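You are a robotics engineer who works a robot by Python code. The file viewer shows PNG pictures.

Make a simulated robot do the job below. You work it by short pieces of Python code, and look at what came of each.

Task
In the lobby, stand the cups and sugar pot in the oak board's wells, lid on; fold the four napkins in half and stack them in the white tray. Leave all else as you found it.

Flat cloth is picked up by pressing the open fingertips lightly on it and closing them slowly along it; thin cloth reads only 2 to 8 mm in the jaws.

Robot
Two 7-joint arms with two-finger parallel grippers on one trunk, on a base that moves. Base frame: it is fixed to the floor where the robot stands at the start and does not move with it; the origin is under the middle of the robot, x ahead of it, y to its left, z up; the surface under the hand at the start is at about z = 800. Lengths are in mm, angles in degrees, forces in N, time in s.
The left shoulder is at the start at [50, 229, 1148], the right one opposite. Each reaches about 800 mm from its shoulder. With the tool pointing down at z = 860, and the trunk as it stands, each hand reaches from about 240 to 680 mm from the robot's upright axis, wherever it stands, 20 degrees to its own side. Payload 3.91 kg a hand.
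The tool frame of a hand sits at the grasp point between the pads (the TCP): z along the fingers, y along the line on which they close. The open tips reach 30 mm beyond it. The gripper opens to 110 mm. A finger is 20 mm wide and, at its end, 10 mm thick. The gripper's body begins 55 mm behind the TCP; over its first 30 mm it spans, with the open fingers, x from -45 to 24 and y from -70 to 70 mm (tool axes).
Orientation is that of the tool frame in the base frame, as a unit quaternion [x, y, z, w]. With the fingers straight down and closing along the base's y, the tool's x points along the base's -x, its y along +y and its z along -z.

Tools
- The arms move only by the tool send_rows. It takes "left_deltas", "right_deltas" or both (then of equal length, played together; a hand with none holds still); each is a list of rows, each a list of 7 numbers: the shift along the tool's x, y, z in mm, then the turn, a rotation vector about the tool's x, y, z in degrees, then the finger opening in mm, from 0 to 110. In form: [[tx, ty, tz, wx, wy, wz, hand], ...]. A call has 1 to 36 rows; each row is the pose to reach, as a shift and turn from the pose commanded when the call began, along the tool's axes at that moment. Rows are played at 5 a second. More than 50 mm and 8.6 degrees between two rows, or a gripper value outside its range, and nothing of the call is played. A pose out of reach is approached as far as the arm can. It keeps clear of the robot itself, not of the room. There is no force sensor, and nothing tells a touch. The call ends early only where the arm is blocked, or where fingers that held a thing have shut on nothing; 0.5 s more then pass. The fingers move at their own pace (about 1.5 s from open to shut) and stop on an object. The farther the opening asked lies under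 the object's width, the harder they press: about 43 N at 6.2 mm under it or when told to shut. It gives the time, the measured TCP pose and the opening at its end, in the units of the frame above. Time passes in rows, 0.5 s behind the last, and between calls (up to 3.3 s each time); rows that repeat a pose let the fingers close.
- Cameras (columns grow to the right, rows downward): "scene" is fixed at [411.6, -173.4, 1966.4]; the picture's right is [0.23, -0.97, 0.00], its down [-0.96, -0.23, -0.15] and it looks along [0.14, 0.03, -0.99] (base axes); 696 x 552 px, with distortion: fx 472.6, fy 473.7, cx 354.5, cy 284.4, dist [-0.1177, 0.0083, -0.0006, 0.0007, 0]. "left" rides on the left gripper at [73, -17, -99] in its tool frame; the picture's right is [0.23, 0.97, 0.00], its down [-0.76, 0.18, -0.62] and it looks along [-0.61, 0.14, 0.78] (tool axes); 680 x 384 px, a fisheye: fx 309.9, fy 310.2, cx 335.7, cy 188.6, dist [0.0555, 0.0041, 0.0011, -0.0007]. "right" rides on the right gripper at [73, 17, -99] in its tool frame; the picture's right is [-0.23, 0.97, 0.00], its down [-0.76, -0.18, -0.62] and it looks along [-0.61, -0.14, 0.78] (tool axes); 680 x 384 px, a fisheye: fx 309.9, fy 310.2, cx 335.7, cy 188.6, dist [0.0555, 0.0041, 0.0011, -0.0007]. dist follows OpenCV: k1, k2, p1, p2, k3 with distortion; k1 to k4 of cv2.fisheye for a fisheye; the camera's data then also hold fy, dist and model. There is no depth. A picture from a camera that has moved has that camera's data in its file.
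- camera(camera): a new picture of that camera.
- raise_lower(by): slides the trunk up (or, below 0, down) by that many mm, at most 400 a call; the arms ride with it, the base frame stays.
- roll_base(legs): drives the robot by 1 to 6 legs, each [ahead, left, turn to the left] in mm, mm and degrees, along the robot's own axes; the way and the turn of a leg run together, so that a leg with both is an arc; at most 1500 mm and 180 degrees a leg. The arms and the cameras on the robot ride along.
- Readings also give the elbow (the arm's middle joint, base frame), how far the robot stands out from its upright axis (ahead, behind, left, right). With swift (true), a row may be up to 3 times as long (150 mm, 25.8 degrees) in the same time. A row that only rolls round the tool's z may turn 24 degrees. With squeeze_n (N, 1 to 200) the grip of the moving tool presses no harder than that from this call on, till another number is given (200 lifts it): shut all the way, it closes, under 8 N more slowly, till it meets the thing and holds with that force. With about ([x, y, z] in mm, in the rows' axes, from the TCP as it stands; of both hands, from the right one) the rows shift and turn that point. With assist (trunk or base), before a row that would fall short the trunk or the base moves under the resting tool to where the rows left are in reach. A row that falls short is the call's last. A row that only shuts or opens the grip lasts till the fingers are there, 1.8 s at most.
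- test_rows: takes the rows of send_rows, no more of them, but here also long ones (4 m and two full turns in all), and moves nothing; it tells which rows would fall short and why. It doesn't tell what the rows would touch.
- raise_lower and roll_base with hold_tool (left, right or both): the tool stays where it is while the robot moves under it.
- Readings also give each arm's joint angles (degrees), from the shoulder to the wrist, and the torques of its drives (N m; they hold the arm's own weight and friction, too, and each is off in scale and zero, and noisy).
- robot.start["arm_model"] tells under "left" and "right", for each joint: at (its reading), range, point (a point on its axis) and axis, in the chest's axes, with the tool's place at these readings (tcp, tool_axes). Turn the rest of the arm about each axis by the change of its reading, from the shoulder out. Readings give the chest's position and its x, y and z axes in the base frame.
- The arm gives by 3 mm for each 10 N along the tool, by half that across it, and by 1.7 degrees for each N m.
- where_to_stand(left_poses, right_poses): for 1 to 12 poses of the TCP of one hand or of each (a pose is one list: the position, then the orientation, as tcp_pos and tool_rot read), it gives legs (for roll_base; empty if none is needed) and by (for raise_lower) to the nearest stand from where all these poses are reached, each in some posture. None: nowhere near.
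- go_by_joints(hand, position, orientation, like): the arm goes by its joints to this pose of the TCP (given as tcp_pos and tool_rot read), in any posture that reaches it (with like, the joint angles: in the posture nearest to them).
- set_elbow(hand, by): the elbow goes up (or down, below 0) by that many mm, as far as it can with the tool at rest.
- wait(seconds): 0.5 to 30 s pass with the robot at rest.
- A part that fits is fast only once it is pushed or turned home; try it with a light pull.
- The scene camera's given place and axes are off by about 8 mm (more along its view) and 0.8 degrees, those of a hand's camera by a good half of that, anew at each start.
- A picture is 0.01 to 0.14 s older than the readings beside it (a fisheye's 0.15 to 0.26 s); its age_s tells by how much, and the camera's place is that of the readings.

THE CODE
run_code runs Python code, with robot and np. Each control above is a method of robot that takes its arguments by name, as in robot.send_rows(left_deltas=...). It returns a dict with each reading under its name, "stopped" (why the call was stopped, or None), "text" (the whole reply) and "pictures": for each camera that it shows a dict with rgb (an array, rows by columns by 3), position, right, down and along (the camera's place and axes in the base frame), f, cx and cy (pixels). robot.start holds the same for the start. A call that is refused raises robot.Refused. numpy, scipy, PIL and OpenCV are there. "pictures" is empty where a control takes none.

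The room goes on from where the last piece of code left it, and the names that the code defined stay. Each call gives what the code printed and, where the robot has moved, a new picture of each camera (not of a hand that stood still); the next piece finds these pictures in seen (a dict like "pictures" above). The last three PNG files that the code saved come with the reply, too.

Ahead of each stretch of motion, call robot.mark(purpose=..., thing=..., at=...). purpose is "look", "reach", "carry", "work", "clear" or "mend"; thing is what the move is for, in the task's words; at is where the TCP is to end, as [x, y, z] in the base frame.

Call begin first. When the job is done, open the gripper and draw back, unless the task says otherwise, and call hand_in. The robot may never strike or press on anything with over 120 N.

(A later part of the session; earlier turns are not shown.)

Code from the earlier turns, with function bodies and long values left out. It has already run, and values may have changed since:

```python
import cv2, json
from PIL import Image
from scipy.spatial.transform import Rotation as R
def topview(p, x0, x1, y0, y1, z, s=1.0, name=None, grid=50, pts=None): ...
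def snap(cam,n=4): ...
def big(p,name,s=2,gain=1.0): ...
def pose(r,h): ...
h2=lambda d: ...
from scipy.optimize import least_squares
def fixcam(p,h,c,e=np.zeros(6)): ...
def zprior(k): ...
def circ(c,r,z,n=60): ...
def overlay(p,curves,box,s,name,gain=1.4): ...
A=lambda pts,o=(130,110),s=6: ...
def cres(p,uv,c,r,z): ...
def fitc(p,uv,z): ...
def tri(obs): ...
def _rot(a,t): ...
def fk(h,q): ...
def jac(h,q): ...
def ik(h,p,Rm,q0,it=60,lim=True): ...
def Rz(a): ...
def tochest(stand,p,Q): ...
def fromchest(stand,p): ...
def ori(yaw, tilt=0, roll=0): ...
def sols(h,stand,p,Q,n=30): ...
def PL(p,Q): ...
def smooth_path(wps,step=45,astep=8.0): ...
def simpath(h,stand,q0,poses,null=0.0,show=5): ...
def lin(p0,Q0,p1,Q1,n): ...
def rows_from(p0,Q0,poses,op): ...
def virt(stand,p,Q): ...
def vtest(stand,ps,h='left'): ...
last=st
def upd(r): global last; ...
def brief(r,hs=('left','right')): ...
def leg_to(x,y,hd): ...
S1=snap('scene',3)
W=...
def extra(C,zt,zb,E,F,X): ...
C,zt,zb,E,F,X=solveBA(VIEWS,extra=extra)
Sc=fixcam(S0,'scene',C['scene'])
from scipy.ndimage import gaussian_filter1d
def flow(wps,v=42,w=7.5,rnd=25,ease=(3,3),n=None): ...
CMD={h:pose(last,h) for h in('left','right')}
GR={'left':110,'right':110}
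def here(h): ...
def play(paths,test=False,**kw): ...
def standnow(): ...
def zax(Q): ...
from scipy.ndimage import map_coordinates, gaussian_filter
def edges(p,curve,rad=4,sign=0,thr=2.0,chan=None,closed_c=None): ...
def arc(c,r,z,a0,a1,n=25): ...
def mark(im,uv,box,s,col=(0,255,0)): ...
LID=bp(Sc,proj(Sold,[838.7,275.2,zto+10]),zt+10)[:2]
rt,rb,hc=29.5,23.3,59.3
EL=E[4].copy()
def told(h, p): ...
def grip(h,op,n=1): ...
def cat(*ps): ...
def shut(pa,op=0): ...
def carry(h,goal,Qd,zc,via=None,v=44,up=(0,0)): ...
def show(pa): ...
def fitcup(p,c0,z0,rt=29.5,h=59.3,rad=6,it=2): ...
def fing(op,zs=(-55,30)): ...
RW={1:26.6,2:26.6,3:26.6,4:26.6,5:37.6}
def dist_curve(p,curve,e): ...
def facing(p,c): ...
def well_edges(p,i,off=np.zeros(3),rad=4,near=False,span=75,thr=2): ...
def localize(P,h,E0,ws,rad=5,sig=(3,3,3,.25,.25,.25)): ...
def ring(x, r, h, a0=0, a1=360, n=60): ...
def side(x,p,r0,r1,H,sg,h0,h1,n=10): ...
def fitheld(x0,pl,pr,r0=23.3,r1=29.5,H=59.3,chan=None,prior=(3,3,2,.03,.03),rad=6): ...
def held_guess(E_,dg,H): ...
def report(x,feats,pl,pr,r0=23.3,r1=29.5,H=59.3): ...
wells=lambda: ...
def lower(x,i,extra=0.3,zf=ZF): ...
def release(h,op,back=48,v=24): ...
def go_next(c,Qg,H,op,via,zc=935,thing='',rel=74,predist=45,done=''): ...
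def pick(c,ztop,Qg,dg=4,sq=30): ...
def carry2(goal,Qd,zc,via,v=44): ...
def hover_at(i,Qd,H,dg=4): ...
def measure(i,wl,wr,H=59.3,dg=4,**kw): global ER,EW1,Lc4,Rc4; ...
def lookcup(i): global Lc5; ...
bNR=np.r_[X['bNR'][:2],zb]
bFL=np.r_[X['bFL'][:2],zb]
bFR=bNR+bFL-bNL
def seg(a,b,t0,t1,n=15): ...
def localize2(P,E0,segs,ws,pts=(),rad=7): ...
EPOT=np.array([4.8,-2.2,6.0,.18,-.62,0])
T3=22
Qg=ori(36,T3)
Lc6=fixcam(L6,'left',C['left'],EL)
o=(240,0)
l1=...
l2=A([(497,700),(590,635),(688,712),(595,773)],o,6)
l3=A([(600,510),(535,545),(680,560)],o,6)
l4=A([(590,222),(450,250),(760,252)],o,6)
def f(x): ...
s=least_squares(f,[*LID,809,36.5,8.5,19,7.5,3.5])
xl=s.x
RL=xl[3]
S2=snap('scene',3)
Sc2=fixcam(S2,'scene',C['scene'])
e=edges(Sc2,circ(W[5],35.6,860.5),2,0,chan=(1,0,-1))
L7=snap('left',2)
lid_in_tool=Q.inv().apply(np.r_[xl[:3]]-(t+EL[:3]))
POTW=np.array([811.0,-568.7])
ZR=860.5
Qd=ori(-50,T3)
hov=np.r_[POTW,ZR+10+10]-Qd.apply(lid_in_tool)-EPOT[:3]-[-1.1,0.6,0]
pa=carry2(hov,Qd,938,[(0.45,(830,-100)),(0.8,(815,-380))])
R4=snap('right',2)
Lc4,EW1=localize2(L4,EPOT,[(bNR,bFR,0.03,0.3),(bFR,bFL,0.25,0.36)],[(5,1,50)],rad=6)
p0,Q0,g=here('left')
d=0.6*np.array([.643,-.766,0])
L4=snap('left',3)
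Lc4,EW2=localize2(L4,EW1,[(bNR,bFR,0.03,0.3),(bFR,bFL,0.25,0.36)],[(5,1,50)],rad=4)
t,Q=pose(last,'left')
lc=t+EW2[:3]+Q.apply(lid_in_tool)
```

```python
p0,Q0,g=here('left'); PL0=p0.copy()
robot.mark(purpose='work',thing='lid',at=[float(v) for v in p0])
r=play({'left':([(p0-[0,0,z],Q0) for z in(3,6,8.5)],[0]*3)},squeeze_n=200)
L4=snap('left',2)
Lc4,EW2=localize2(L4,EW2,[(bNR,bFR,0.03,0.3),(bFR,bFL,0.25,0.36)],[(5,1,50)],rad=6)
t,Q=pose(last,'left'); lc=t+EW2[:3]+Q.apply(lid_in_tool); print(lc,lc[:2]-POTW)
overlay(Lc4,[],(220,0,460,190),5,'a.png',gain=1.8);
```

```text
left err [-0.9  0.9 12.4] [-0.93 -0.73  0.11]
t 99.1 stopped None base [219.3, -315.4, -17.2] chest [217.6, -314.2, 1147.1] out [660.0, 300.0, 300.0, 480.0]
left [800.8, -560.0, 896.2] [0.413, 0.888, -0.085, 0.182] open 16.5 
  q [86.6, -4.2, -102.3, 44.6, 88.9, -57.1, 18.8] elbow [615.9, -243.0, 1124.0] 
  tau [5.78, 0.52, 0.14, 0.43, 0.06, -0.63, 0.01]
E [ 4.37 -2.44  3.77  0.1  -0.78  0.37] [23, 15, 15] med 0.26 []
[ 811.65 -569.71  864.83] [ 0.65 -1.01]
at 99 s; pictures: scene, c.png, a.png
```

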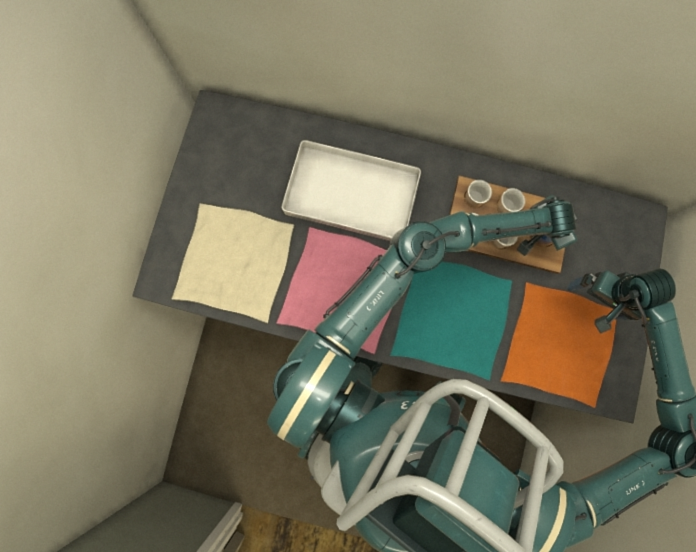

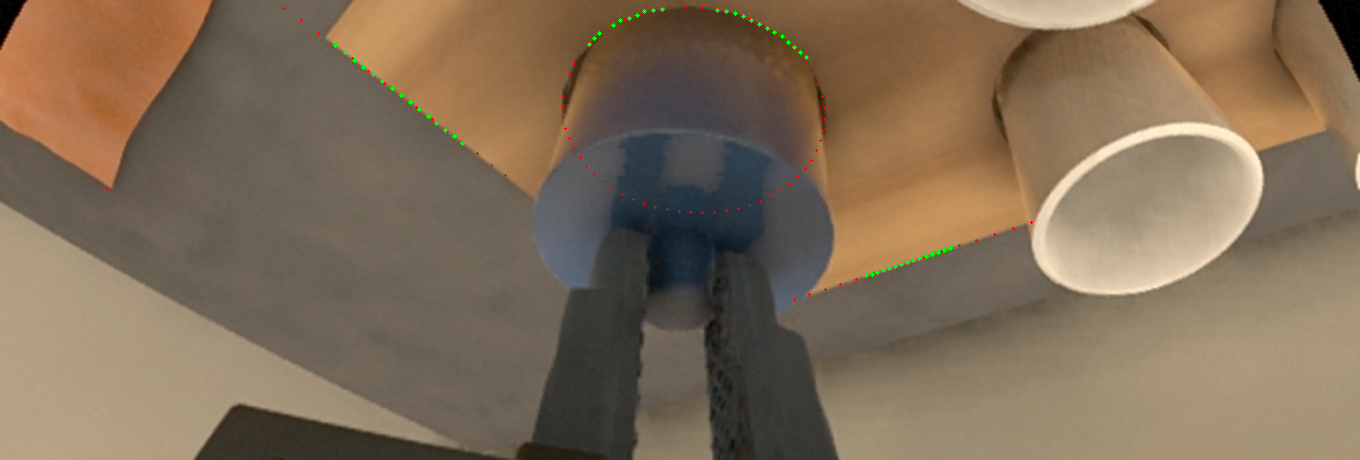

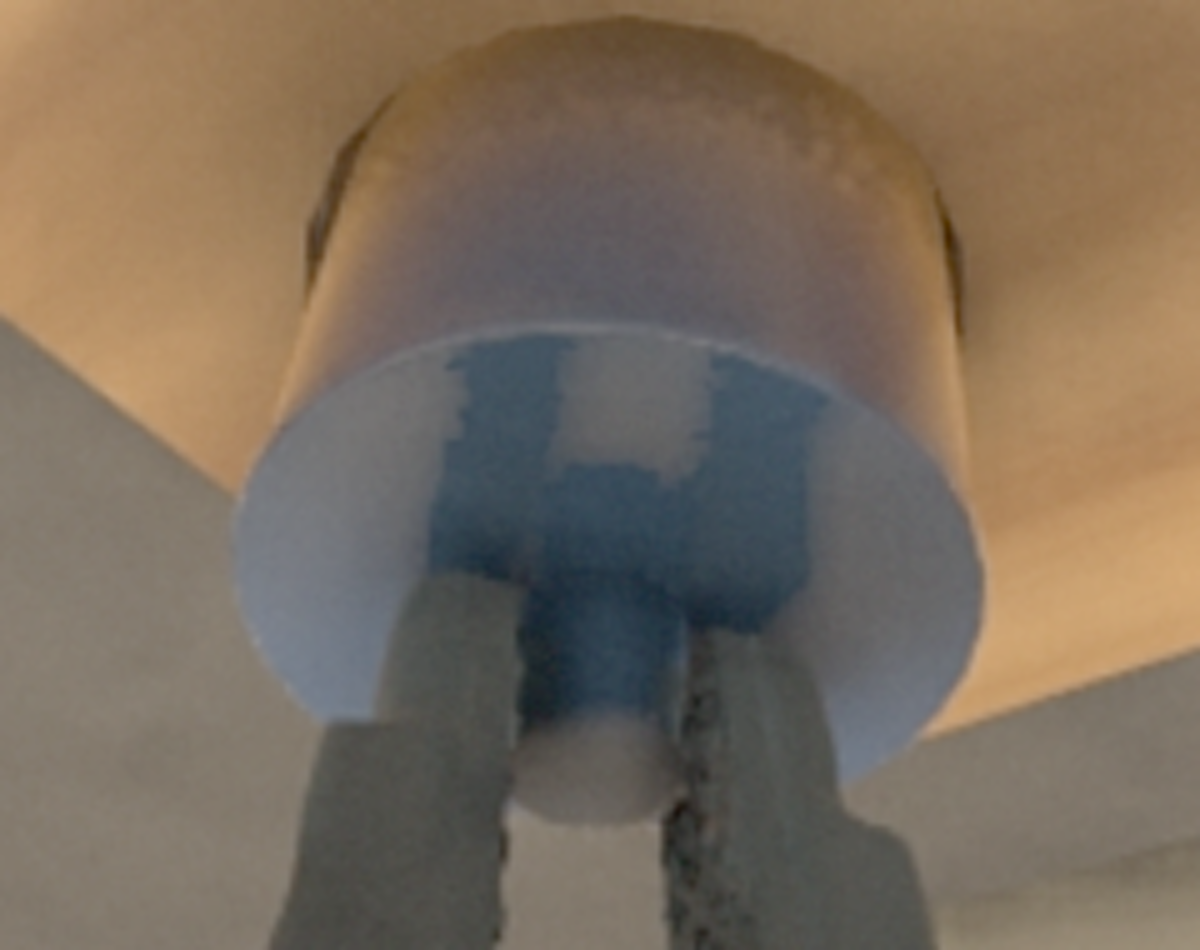

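```python
p0,Q0,g=here('left')
robot.mark(purpose='clear',thing='lid',at=[float(v) for v in p0+[0,0,12]-45*zax(Q0)])
pu=p0+[0,0,12]
r=play({'left':([(p0+[0,0,7],Q0),(pu,Q0),(pu,Q0),(pu-14*zax(Q0),Q0),(pu-36*zax(Q0),Q0),(pu-48*zax(Q0),Q0)],[0,0,40,40,40,40])})
L4=snap('left',2); overlay(L4,[],(220,0,460,190),5,'a.png',gain=1.8)
# napkin outlines from the unobstructed scene pictures
def outline(p,kind,box):
    s=2.0; x0,x1,y0,y1=box; im=topview(p,x0,x1,y0,y1,zt+2,s,grid=0).astype(float)
    ref=np.median(im[int(im.shape[0]*.4):int(im.shape[0]*.6),int(im.shape[1]*.4):int(im.shape[1]*.6)].reshape(-1,3),0); bg=np.array([76,75,70.])
    v=((im-bg)@(ref-bg))/((ref-bg)@(ref-bg)); m=(gaussian_filter(v,1.5)>0.5).astype(np.uint8)
    n,lab=cv2.connectedComponents(m); m=(lab==lab[m.shape[0]//2,m.shape[1]//2]).astype(np.uint8)
    c=max(cv2.findContours(m,cv2.RETR_EXTERNAL,cv2.CHAIN_APPROX_NONE)[0],key=len)[:,0]
    return np.c_[x1-c[:,1]/s,y1-c[:,0]/s]
NB={'y':(405,695,25,315),'p':(405,692,-256,34),'t':(405,695,-535,-255),'o':(405,695,-825,-535)}
Sc2=fixcam(S2,'scene',C['scene']); Sc1=fixcam(S1,'scene',C['scene'])
for k in NB:
    print(k,[X[k+c][:2].round(1) for c in('NL','FL','FR','NR')])
topview(Sc2,380,950,-850,350,zt+2,1.2,'b.png');
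```

```text
left err [-1.5  1.   0.8] [ 0.05 -0.02  0.12]
t 101.3 stopped None base [219.4, -315.4, -17.2] chest [219.4, -315.0, 1145.4] out [650.0, 300.0, 300.0, 480.0]
left [788.6, -546.1, 941.1] [0.414, 0.89, -0.08, 0.173] open 40.5 
  q [93.1, 0.9, -102.5, 55.5, 90.9, -61.2, 23.8] elbow [626.8, -217.1, 1158.0] 
  tau [15.31, 0.22, 4.61, -1.39, -0.03, 0.28, -0.02]
y [array([415.7, 294. ]), array([671.9, 298.2]), array([676.3,  45.1]), array([420.4,  41.7])]
p [array([425.1,  22.6]), array([679.8,   6.8]), array([ 668.3, -245.8]), array([ 413.7, -229.8])]
t [array([ 418.4, -266.2]), array([ 673.5, -268.9]), array([ 675.3, -520.5]), array([ 419.5, -517.5])]
o [array([ 423.2, -543.2]), array([ 679.6, -555. ]), array([ 671.1, -808.3]), array([ 413.8, -794.9])]
at 101 s; pictures: scene, left, a.png, b.png
```

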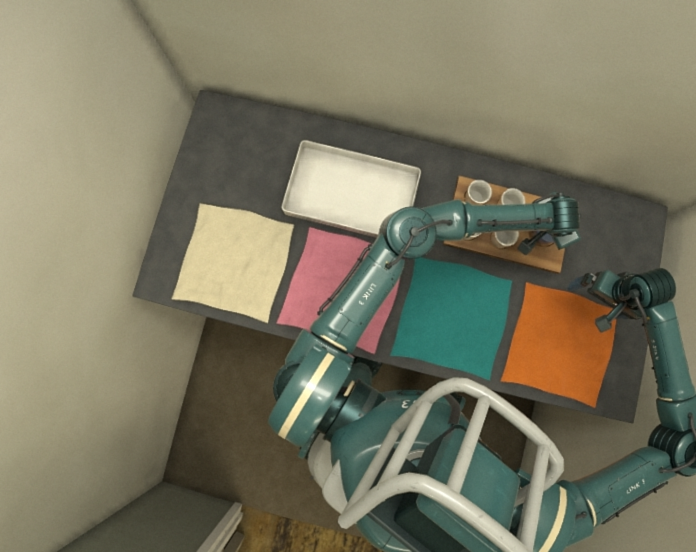

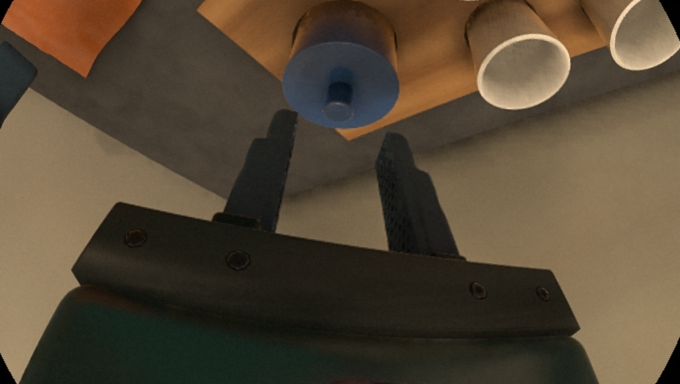

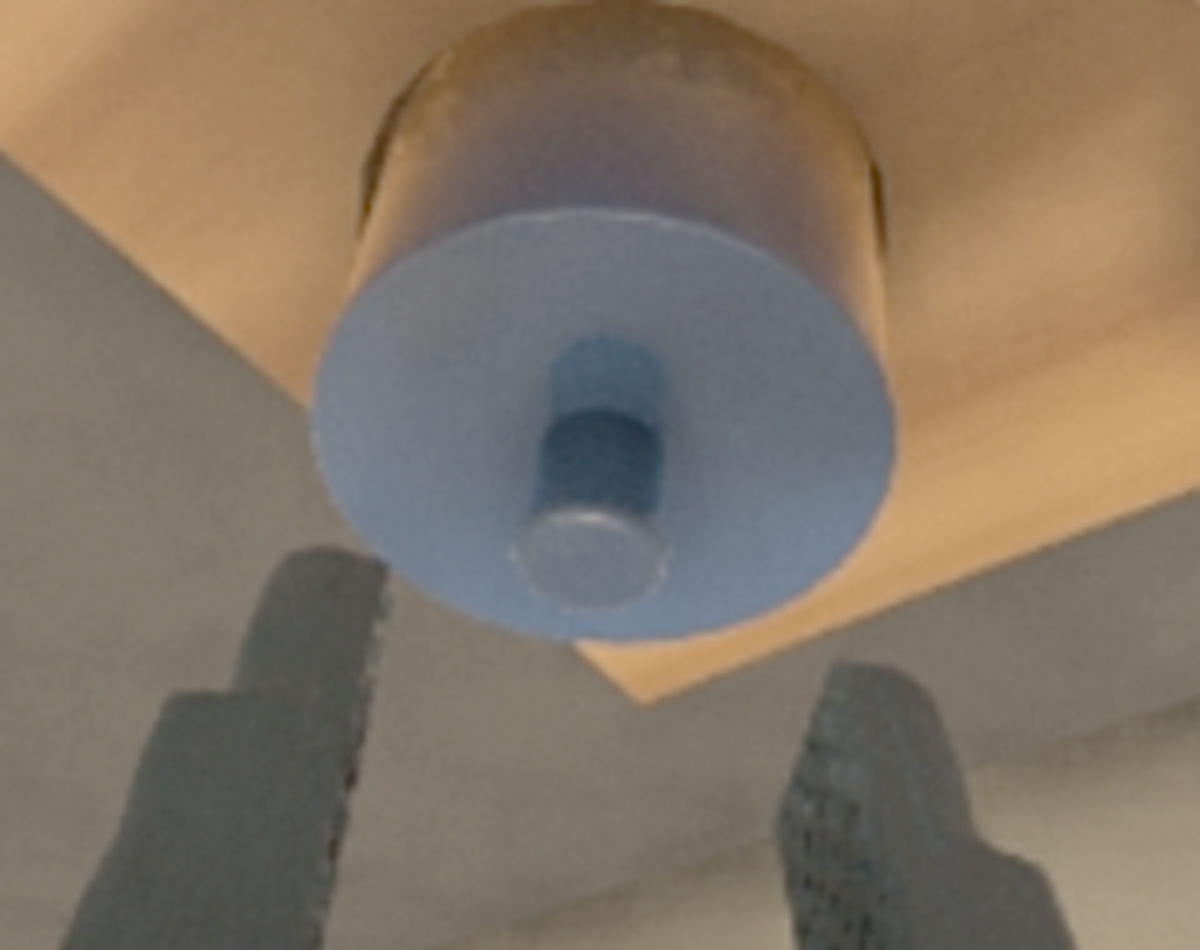

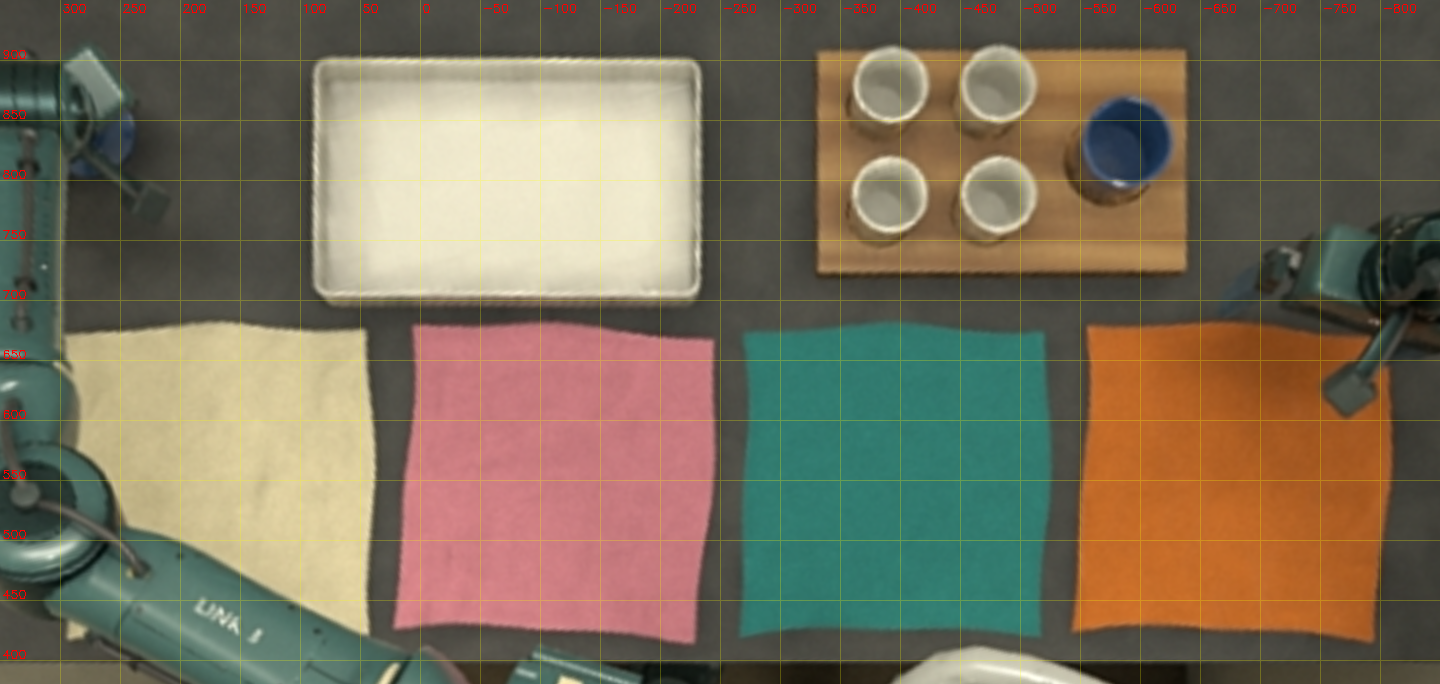

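```python
from scipy.spatial import cKDTree
OL={'o':outline(Sc,'o',NB['o']),'t':outline(Sc2,'t',NB['t']),'p':outline(Sc2,'p',NB['p']),'y':outline(Sc,'y',NB['y'])}
def pinchpts(k,d=92):
    NL,FL,FR,NR=[X[k+c][:2] for c in('NL','FL','FR','NR')]; c=(NL+FL+FR+NR)/4
    u=(FL-NL)+(FR-NR); v=(NL-NR)+(FL-FR); ang=(np.arctan2(u[1],u[0])+np.arctan2(-v[0],v[1]))/2
    u=np.array([np.cos(ang),np.sin(ang)]); v=np.array([-u[1],u[0]]); a=(OL[k]-c)@u; b=(OL[k]-c)@v
    m=abs(a)<10; b0=(b[m&(b>0)].mean()+b[m&(b<0)].mean())/2; out={}
    for h,sg in(('left',1),('right',-1)):
        m=abs(b-sg*d)<8; f_,n_=a[m&(a>0)].mean(),a[m&(a<0)].mean(); out[h]=c+u*(f_+n_)/2+v*(b0+sg*d); print(k,h,out[h].round(1),'len',round(f_-n_,1),'bow',round((f_+n_)/2,1),'b0',round(b0,1))
    return out,np.degrees(ang)
PP={k:pinchpts(k) for k in 'otpy'}; print({k:round(PP[k][1],1) for k in PP})
topview(Sc,680,915,-245,100,836,4,'a.png',grid=20)
# hand point clouds for a clearance check
def boxpts(x,y,z,s=14): 
    g=np.meshgrid(*[np.linspace(a,b,int((b-a)/s)+2) for a,b in(x,y,z)]); return np.stack(g,-1).reshape(-1,3)
def handpts(h):
    sg=-1 if h=='left' else 1
    return np.vstack([boxpts((-45,24),(-70,70),(-85,-55)),boxpts((-45,35),(-60,60),(-135,-85)),boxpts((-42,42),(-42,42),(-235,-135),20),boxpts((60,100),(sg*18-20,sg*18+20),(-128,-85)),boxpts((-10,10),(-45,45),(-55,30))])
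HP_={h:handpts(h) for h in('left','right')}
def pad(pa,n): return (list(pa[0])+[pa[0][-1]]*(n-len(pa[0])),list(pa[1])+[pa[1][-1]]*(n-len(pa[0])))
def clearance(paths):
    n=max(len(p[0]) for p in paths.values()); a,b=pad(paths['left'],n)[0],pad(paths['right'],n)[0]
    return [int(cKDTree(p+Q.apply(HP_['left'])).query(p2+Q2.apply(HP_['right']))[0].min()) for (p,Q),(p2,Q2) in zip(a,b)]
def nq(ang=0,tilt=0): return Rz(ang)*R.from_euler('y',-tilt,degrees=True)*ori(-90)
CMD['right']=pose(last,'right'); print(CMD['right'][0],CMD['right'][1].as_quat())
EH={'left':np.array([3.5,-3.0,3.5]),'right':np.array([-1.0,-4.5,-2.0])}
pp,ang=PP['o']; Qn=nq(ang); W0=50
tg={h:np.r_[pp[h],zt+30+35]-EH[h] for h in pp}
pl_=flow([here('left'),([690,-535,945],ori(-65,14),45),([570,-565,915],nq(ang+6),W0),(tg['left'],Qn,W0)],n=17,rnd=30)
pr_=flow([here('right'),([575,-765,930],ori(-65),70),(tg['right'],Qn,W0)],n=14,rnd=30,ease=(1,2))
paths={'left':pl_,'right':pr_}; print(clearance(paths)); play(paths,test=True)
for h in paths: simpath(h,standnow(),last[h+'_joint angles'],paths[h][0],0.02,4)
```

```text
o left [ 553.  -587.4] len 248.8 bow 2.4 b0 -3.9
o right [ 545.2 -771.2] len 248.6 bow 2.3 b0 -3.9
t left [ 549.8 -305. ] len 247.9 bow 2.9 b0 -3.7
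t right [ 547.8 -489. ] len 248.4 bow 1.4 b0 -3.7
p left [554.  -23.4] len 248.1 bow 2.5 b0 -3.6
p right [ 543.5 -207.1] len 249.4 bow 1.9 b0 -3.6
y left [548.8 257.2] len 249.5 bow 4.1 b0 -4.7
y right [549.6  73.1] len 248.9 bow 1.9 b0 -4.7
{'o': np.float64(-2.4), 't': np.float64(-0.2), 'p': np.float64(-3.1), 'y': np.float64(0.9)}
[ 648.  -668.2  967.3] [0.15 0.99 0.   0.  ]
[37, 46, 58, 63, 65, 76, 74, 63, 55, 55, 57, 56, 52, 47, 42, 39, 37]
17 rows: every row is in reach
0 [ 785. -546.  941.] [  93.    1. -102.   56.   90.  -62.   23.] [ 627. -217. 1157.] 0.0
4 [ 715. -539.  943.] [ 94.   4. -99.  70.  90. -68.  23.] [ 632. -201. 1162.] 0.0
8 [ 638. -548.  932.] [ 93.  -1. -98.  75.  91. -75.  19.] [ 624. -225. 1157.] 0.0
12 [ 572. -568.  903.] [ 89. -10. -99.  73.  91. -81.  13.] [ 602. -269. 1138.] 0.0
16 [ 550. -584.  861.] [  84.  -15. -101.   68.   88.  -79.    8.] [ 585. -291. 1108.] 0.0
0 [ 643. -674.  965.] [  83.   42.  -77.   90.  -96.   97. -130.] [ 374. -804. 1118.] 0.1
4 [ 607. -723.  946.] [  80.   52.  -77.   95.  -96.   95. -111.] [ 326. -830. 1112.] 0.0
8 [ 572. -763.  921.] [ 76.  60. -77.  98. -97.  91. -92.] [ 283. -845. 1107.] 0.0
12 [ 548. -767.  871.] [  69.   63.  -78.  101. -100.   85.  -70.] [ 261. -849. 1093.] 0.1
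13 [ 546. -767.  867.] [  68.   64.  -78.  101. -101.   84.  -68.] [ 259. -849. 1092.] 0.0
at 101 s; pictures: scene, a.png
```

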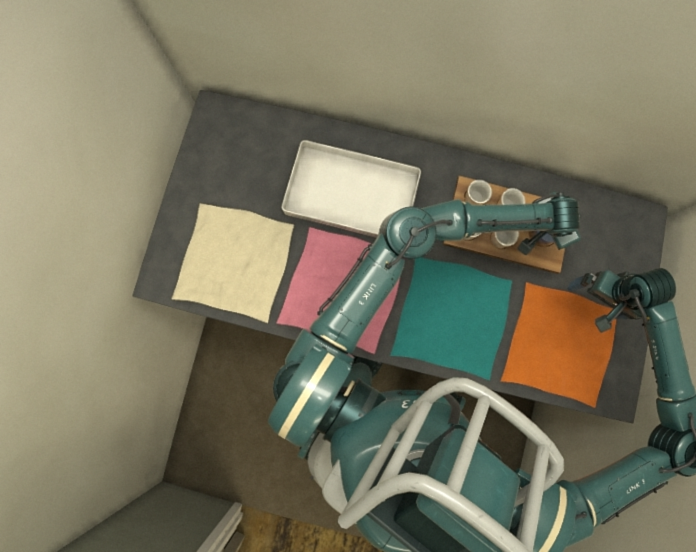

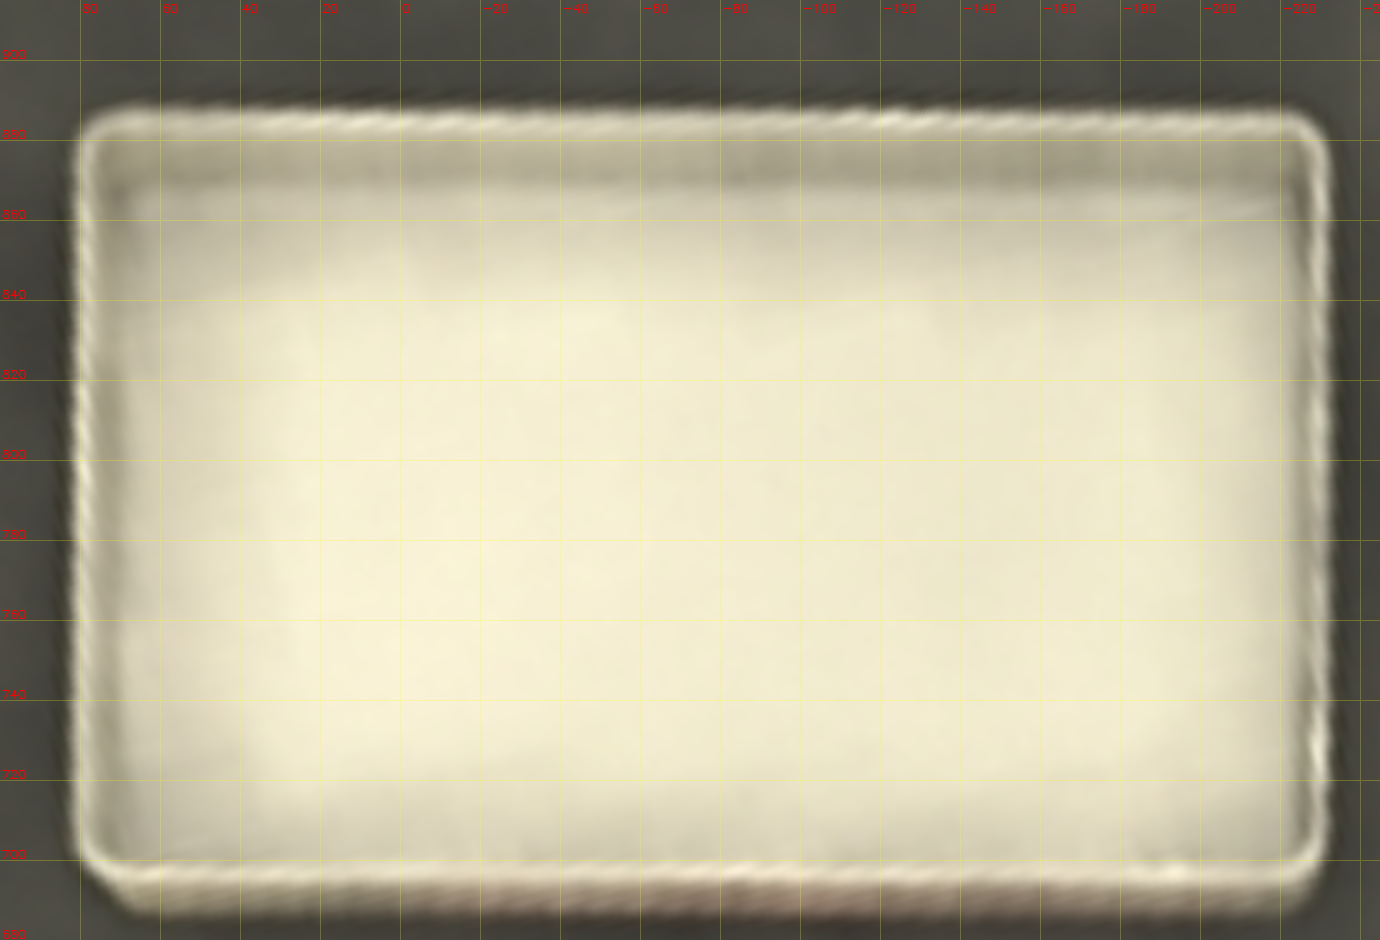

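```python
robot.mark(purpose='reach',thing='orange napkin',at=[float(v) for v in np.r_[pp['left'],830]])
r=play(paths,squeeze_n=200)
L8=snap('left',3); R8=snap('right',3)
def ol3(k): return np.c_[OL[k],np.full(len(OL[k]),zt+2)][::12]
Lc8=fixcam(L8,'left',C['left'],np.r_[EH['left'],0,-.5,0]); Rc8=fixcam(R8,'right',C['right'],np.r_[EH['right'],-.3,.2,-.2])
overlay(Lc8,[ol3('o'),ol3('t')],(0,0,680,384),2,'a.png'); overlay(Rc8,[ol3('o')],(0,0,680,384),2,'b.png');
```

```text
left err [-0.9  1.7 -0.1] [ 0.16 -0.   -0.02]
right err [-0.2  0.1 -0.1] [ 0.32 -0.17  0.15]
t 104.9 stopped None base [219.4, -315.4, -17.2] chest [219.5, -314.9, 1148.8] out [500.0, 300.0, 300.0, 560.0]
left [548.6, -582.7, 861.2] [0.722, 0.692, 0.001, -0.001] open 49.5 
  q [88.4, -15.8, -107.6, 68.5, 94.9, -73.6, 8.7] elbow [584.0, -296.0, 1134.0] 
  tau [12.67, 0.34, 5.17, -0.21, -0.09, -0.05, 0.08]
right [546.0, -766.6, 866.7] [0.721, 0.693, 0.003, -0.001] open 51.6 
  q [67.2, 63.4, -77.5, 100.6, -101.2, 83.7, -68.4] elbow [257.9, -847.9, 1092.0] 
  tau [10.74, 2.87, 6.5, 0.85, 0.01, -0.09, 0.05]
at 105 s; pictures: scene, right, left, a.png, b.png
```

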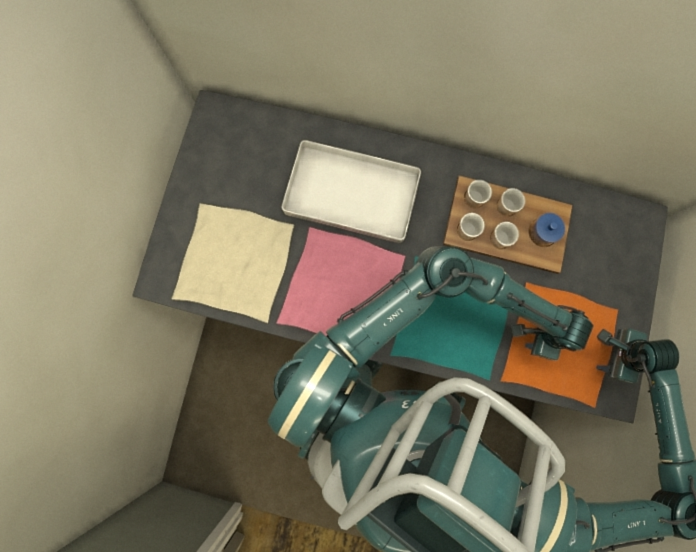

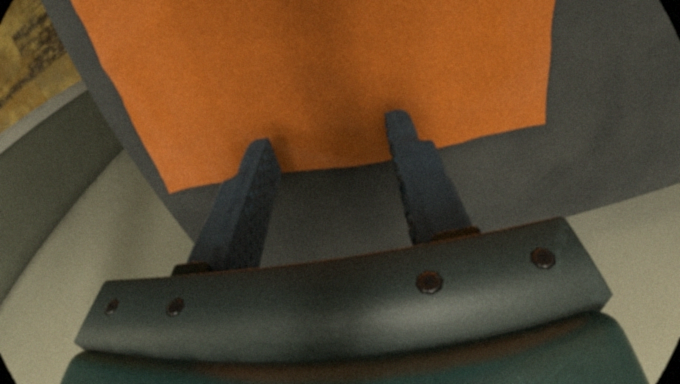

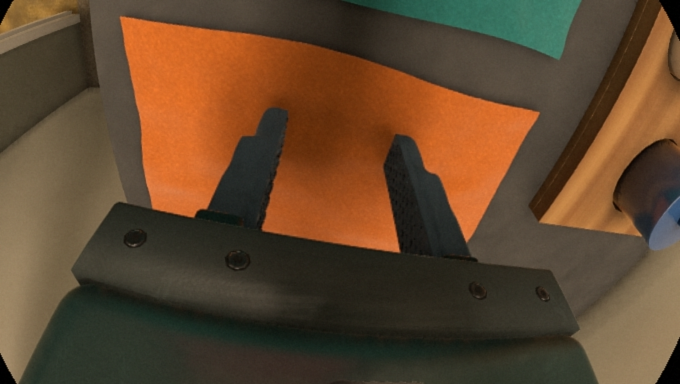

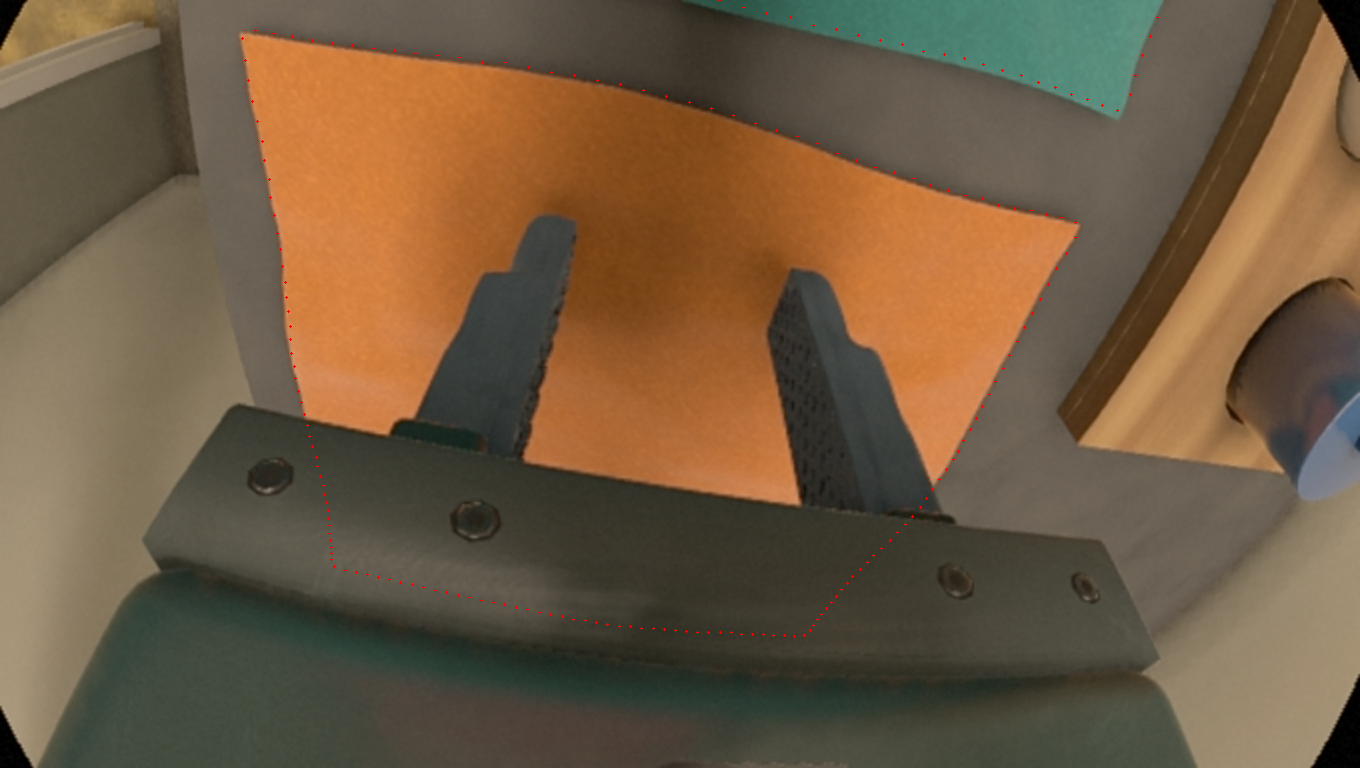

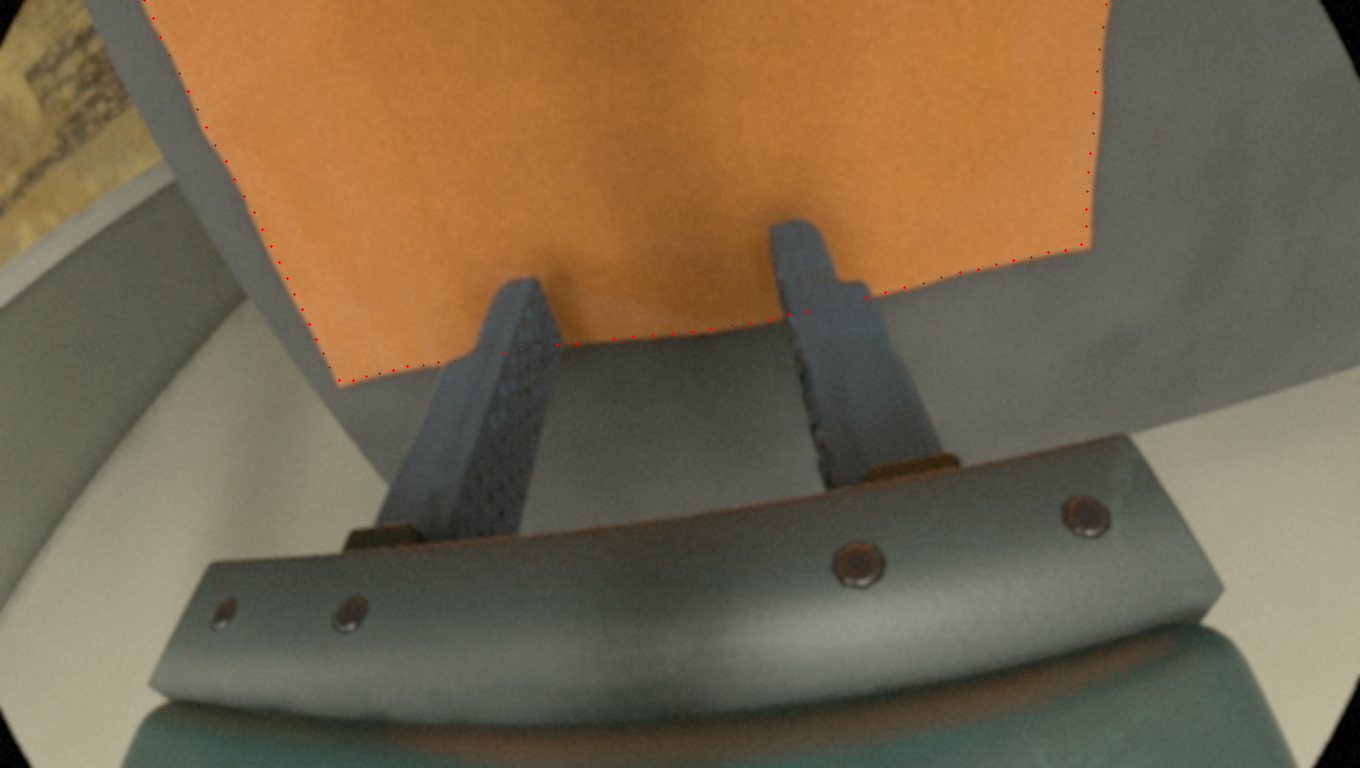

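```python
CH={'o':(1,0,-1),'t':(-1,1,0.3),'p':(1,-1,0.3),'y':(.5,.5,0)}
def smooth_ol(k):
    o=gaussian_filter1d(OL[k],3,axis=0,mode='wrap')[::8]; o=np.vstack([o,o[:1]]); return np.c_[o,np.full(len(o),zt+2)]
def locnap(P,h,E0,k,name=None):
    c=smooth_ol(k); Ecur=np.array(E0,float)
    for it in range(2):
        p=fixcam(P,h,C[h],Ecur); e=edges(p,c,6 if it==0 else 3,-1,chan=CH[k],thr=3)
        lim=(195+(e[:,0]-120)*0.155) if h=='left' else (275-(e[:,0]-110)*0.14)
        e=e[(e[:,1]<lim)&~((e[:,0]>185)&(e[:,0]<480)&(e[:,1]>100))]
        s=least_squares(lambda x:np.r_[dist_curve(fixcam(P,h,C[h],x),c,e)/1.5,(x-E0)/[3,3,2,.2,.2,.2]],Ecur,loss='cauchy'); Ecur=s.x
    print(h,'E',Ecur,len(e),np.median(abs(s.fun))*1.5)
    if name: box=(0,0,680,384); im=overlay(fixcam(P,h,C[h],Ecur),[c],box,2,None); mark(im,e,box,2); Image.fromarray(im).save(name)
    return Ecur
EE={'left':locnap(L8,'left',np.r_[EH['left'],0,-.5,0],'o'),'right':locnap(R8,'right',np.r_[EH['right'],-.3,.2,-.2],'o')}
def down_paths(pp,Qn,ztip):
    out={}
    for h in pp:
        err=pose(last,h)[0]-CMD[h][0]; t=np.r_[pp[h],ztip+30]-EE[h][:3]-err; p0=CMD[h][0]; hh=p0[2]-t[2]
        out[h]=([(np.r_[t[:2]+(p0[:2]-t[:2])*w,t[2]+hh*f_],Qn) for f_,w in((.7,.4),(.35,0),(.14,0),(.05,0),(0,0))],[GR[h]]*5); print(h,t)
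    return out
r=play(down_paths(pp,Qn,zt+0.0))
```

```text
left E [ 4.26 -1.76  4.09 -0.01 -0.5   0.03] 120 0.23549270084064994
right E [-1.84 -5.07 -3.93 -0.22  0.17 -0.27] 66 0.47508205155607686
left [ 549.7  -587.37  825.86]
right [ 547.2  -766.32  833.88]
left err [-0.7  1.1  2.4] [ 0.    0.16 -0.02]
right err [-0.5 -0.2 -0.3] [ 0.32 -0.17  0.15]
t 106.3 stopped None base [219.4, -315.4, -17.2] chest [219.2, -314.6, 1148.9] out [510.0, 300.0, 300.0, 560.0]
left [549.0, -586.3, 828.3] [0.722, 0.692, -0.001, -0.001] open 49.2 
  q [84.0, -17.3, -109.5, 64.3, 92.8, -71.6, 7.0] elbow [576.8, -301.7, 1112.0] 
  tau [10.07, -0.93, 3.5, -0.54, 0.03, 0.03, 0.02]
right [546.7, -766.5, 833.6] [0.721, 0.693, 0.003, -0.001] open 51.6 
  q [64.0, 62.0, -78.9, 98.2, -103.5, 79.6, -68.8] elbow [262.0, -845.0, 1081.0] 
  tau [9.96, 3.94, 6.26, 1.15, 0.0, -0.15, 0.09]
at 106 s; pictures: scene, right, left
```

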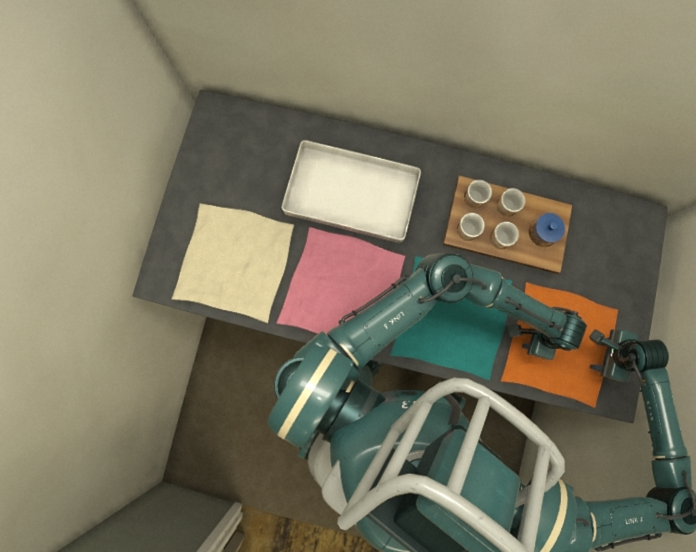

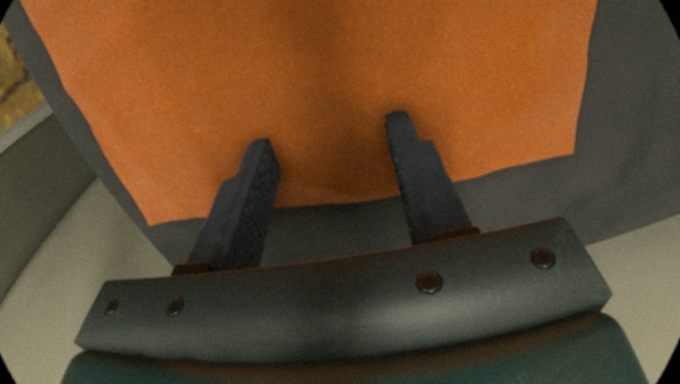

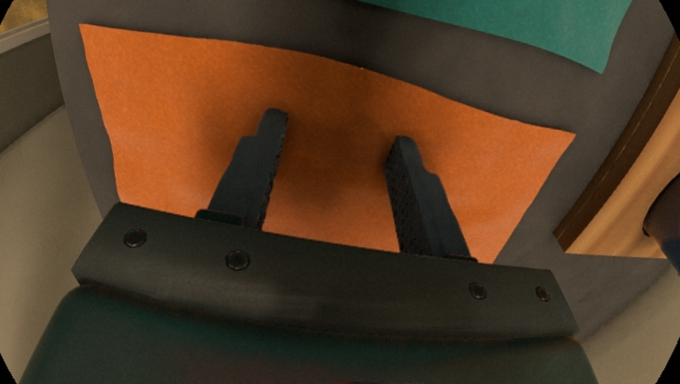

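```python
def nudge(h,dz,n=2):
    p0,Q0,g=here(h); return ([(p0+np.array([0,0,dz])*(i+1)/n,Q0) for i in range(n)],[g]*n)
r=play({'right':nudge('right',-4.0)})
```

```text
right err [0.1 0.3 2.9] [-0.09 -0.4   0.15]
t 107.3 stopped None base [219.4, -315.4, -17.2] chest [218.9, -314.1, 1148.9] out [510.0, 300.0, 300.0, 560.0]
right [547.3, -766.0, 832.8] [0.721, 0.693, 0.002, 0.003] open 48.6 
  q [63.9, 61.8, -78.9, 98.3, -104.1, 79.5, -68.5] elbow [262.1, -845.0, 1080.1] 
  tau [8.74, 2.45, 4.87, 0.42, 0.07, 0.05, 0.04]
at 107 s; pictures: scene
```

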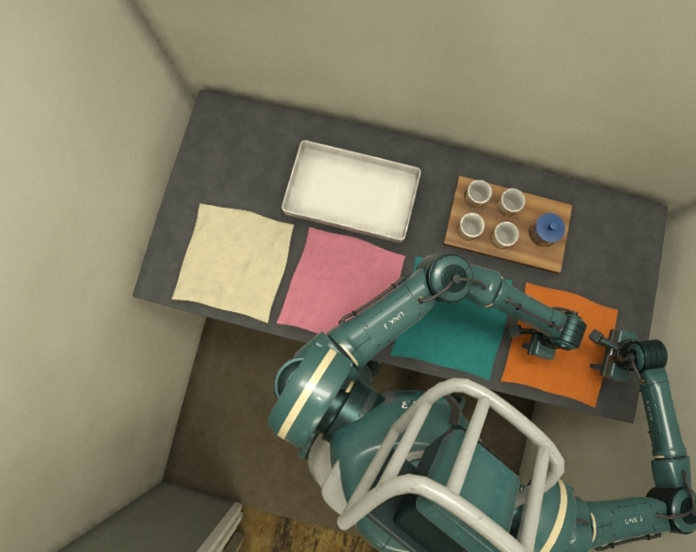

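```python
def close_slow(steps=(44,38,32,26,20,14,7,0)):
    return play({h:([CMD[h]]*len(steps),list(steps)) for h in('left','right')})
robot.mark(purpose='work',thing='orange napkin',at=[float(v) for v in CMD['left'][0]])
r=close_slow()
L9=snap('left',2); R9=snap('right',2); big(L9,'a.png',2,1.5); big(R9,'b.png',2,1.5)
```

```text
left err [-3.2  0.7  2.7] [-0.16  0.33 -0.02]
right err [0.4 0.5 3. ] [-0.09 -0.4  -0.02]
t 110.4 stopped stopped in row 6 (left hand): the held thing left the tool; the commanded pose is now the measured one base [219.4, -315.4, -17.2] chest [219.2, -314.5, 1148.7] out [510.0, 300.0, 300.0, 560.0]
left [546.5, -586.7, 828.6] [0.722, 0.692, -0.003, -0.001] open 15.0 
  q [84.0, -17.3, -109.3, 64.8, 92.6, -71.5, 7.4] elbow [578.0, -302.0, 1112.1] 
  tau [11.36, -1.13, 4.96, -0.39, 0.15, 0.17, -0.01]
right [547.6, -765.8, 832.9] [0.722, 0.692, 0.002, 0.003] open 12.3 
  q [63.9, 61.8, -78.9, 98.4, -104.1, 79.6, -68.2] elbow [262.1, -845.0, 1080.1] 
  tau [9.32, 2.98, 5.83, 1.01, -0.01, -0.22, 0.02]
at 110 s; pictures: scene, right, left, a.png, b.png
```

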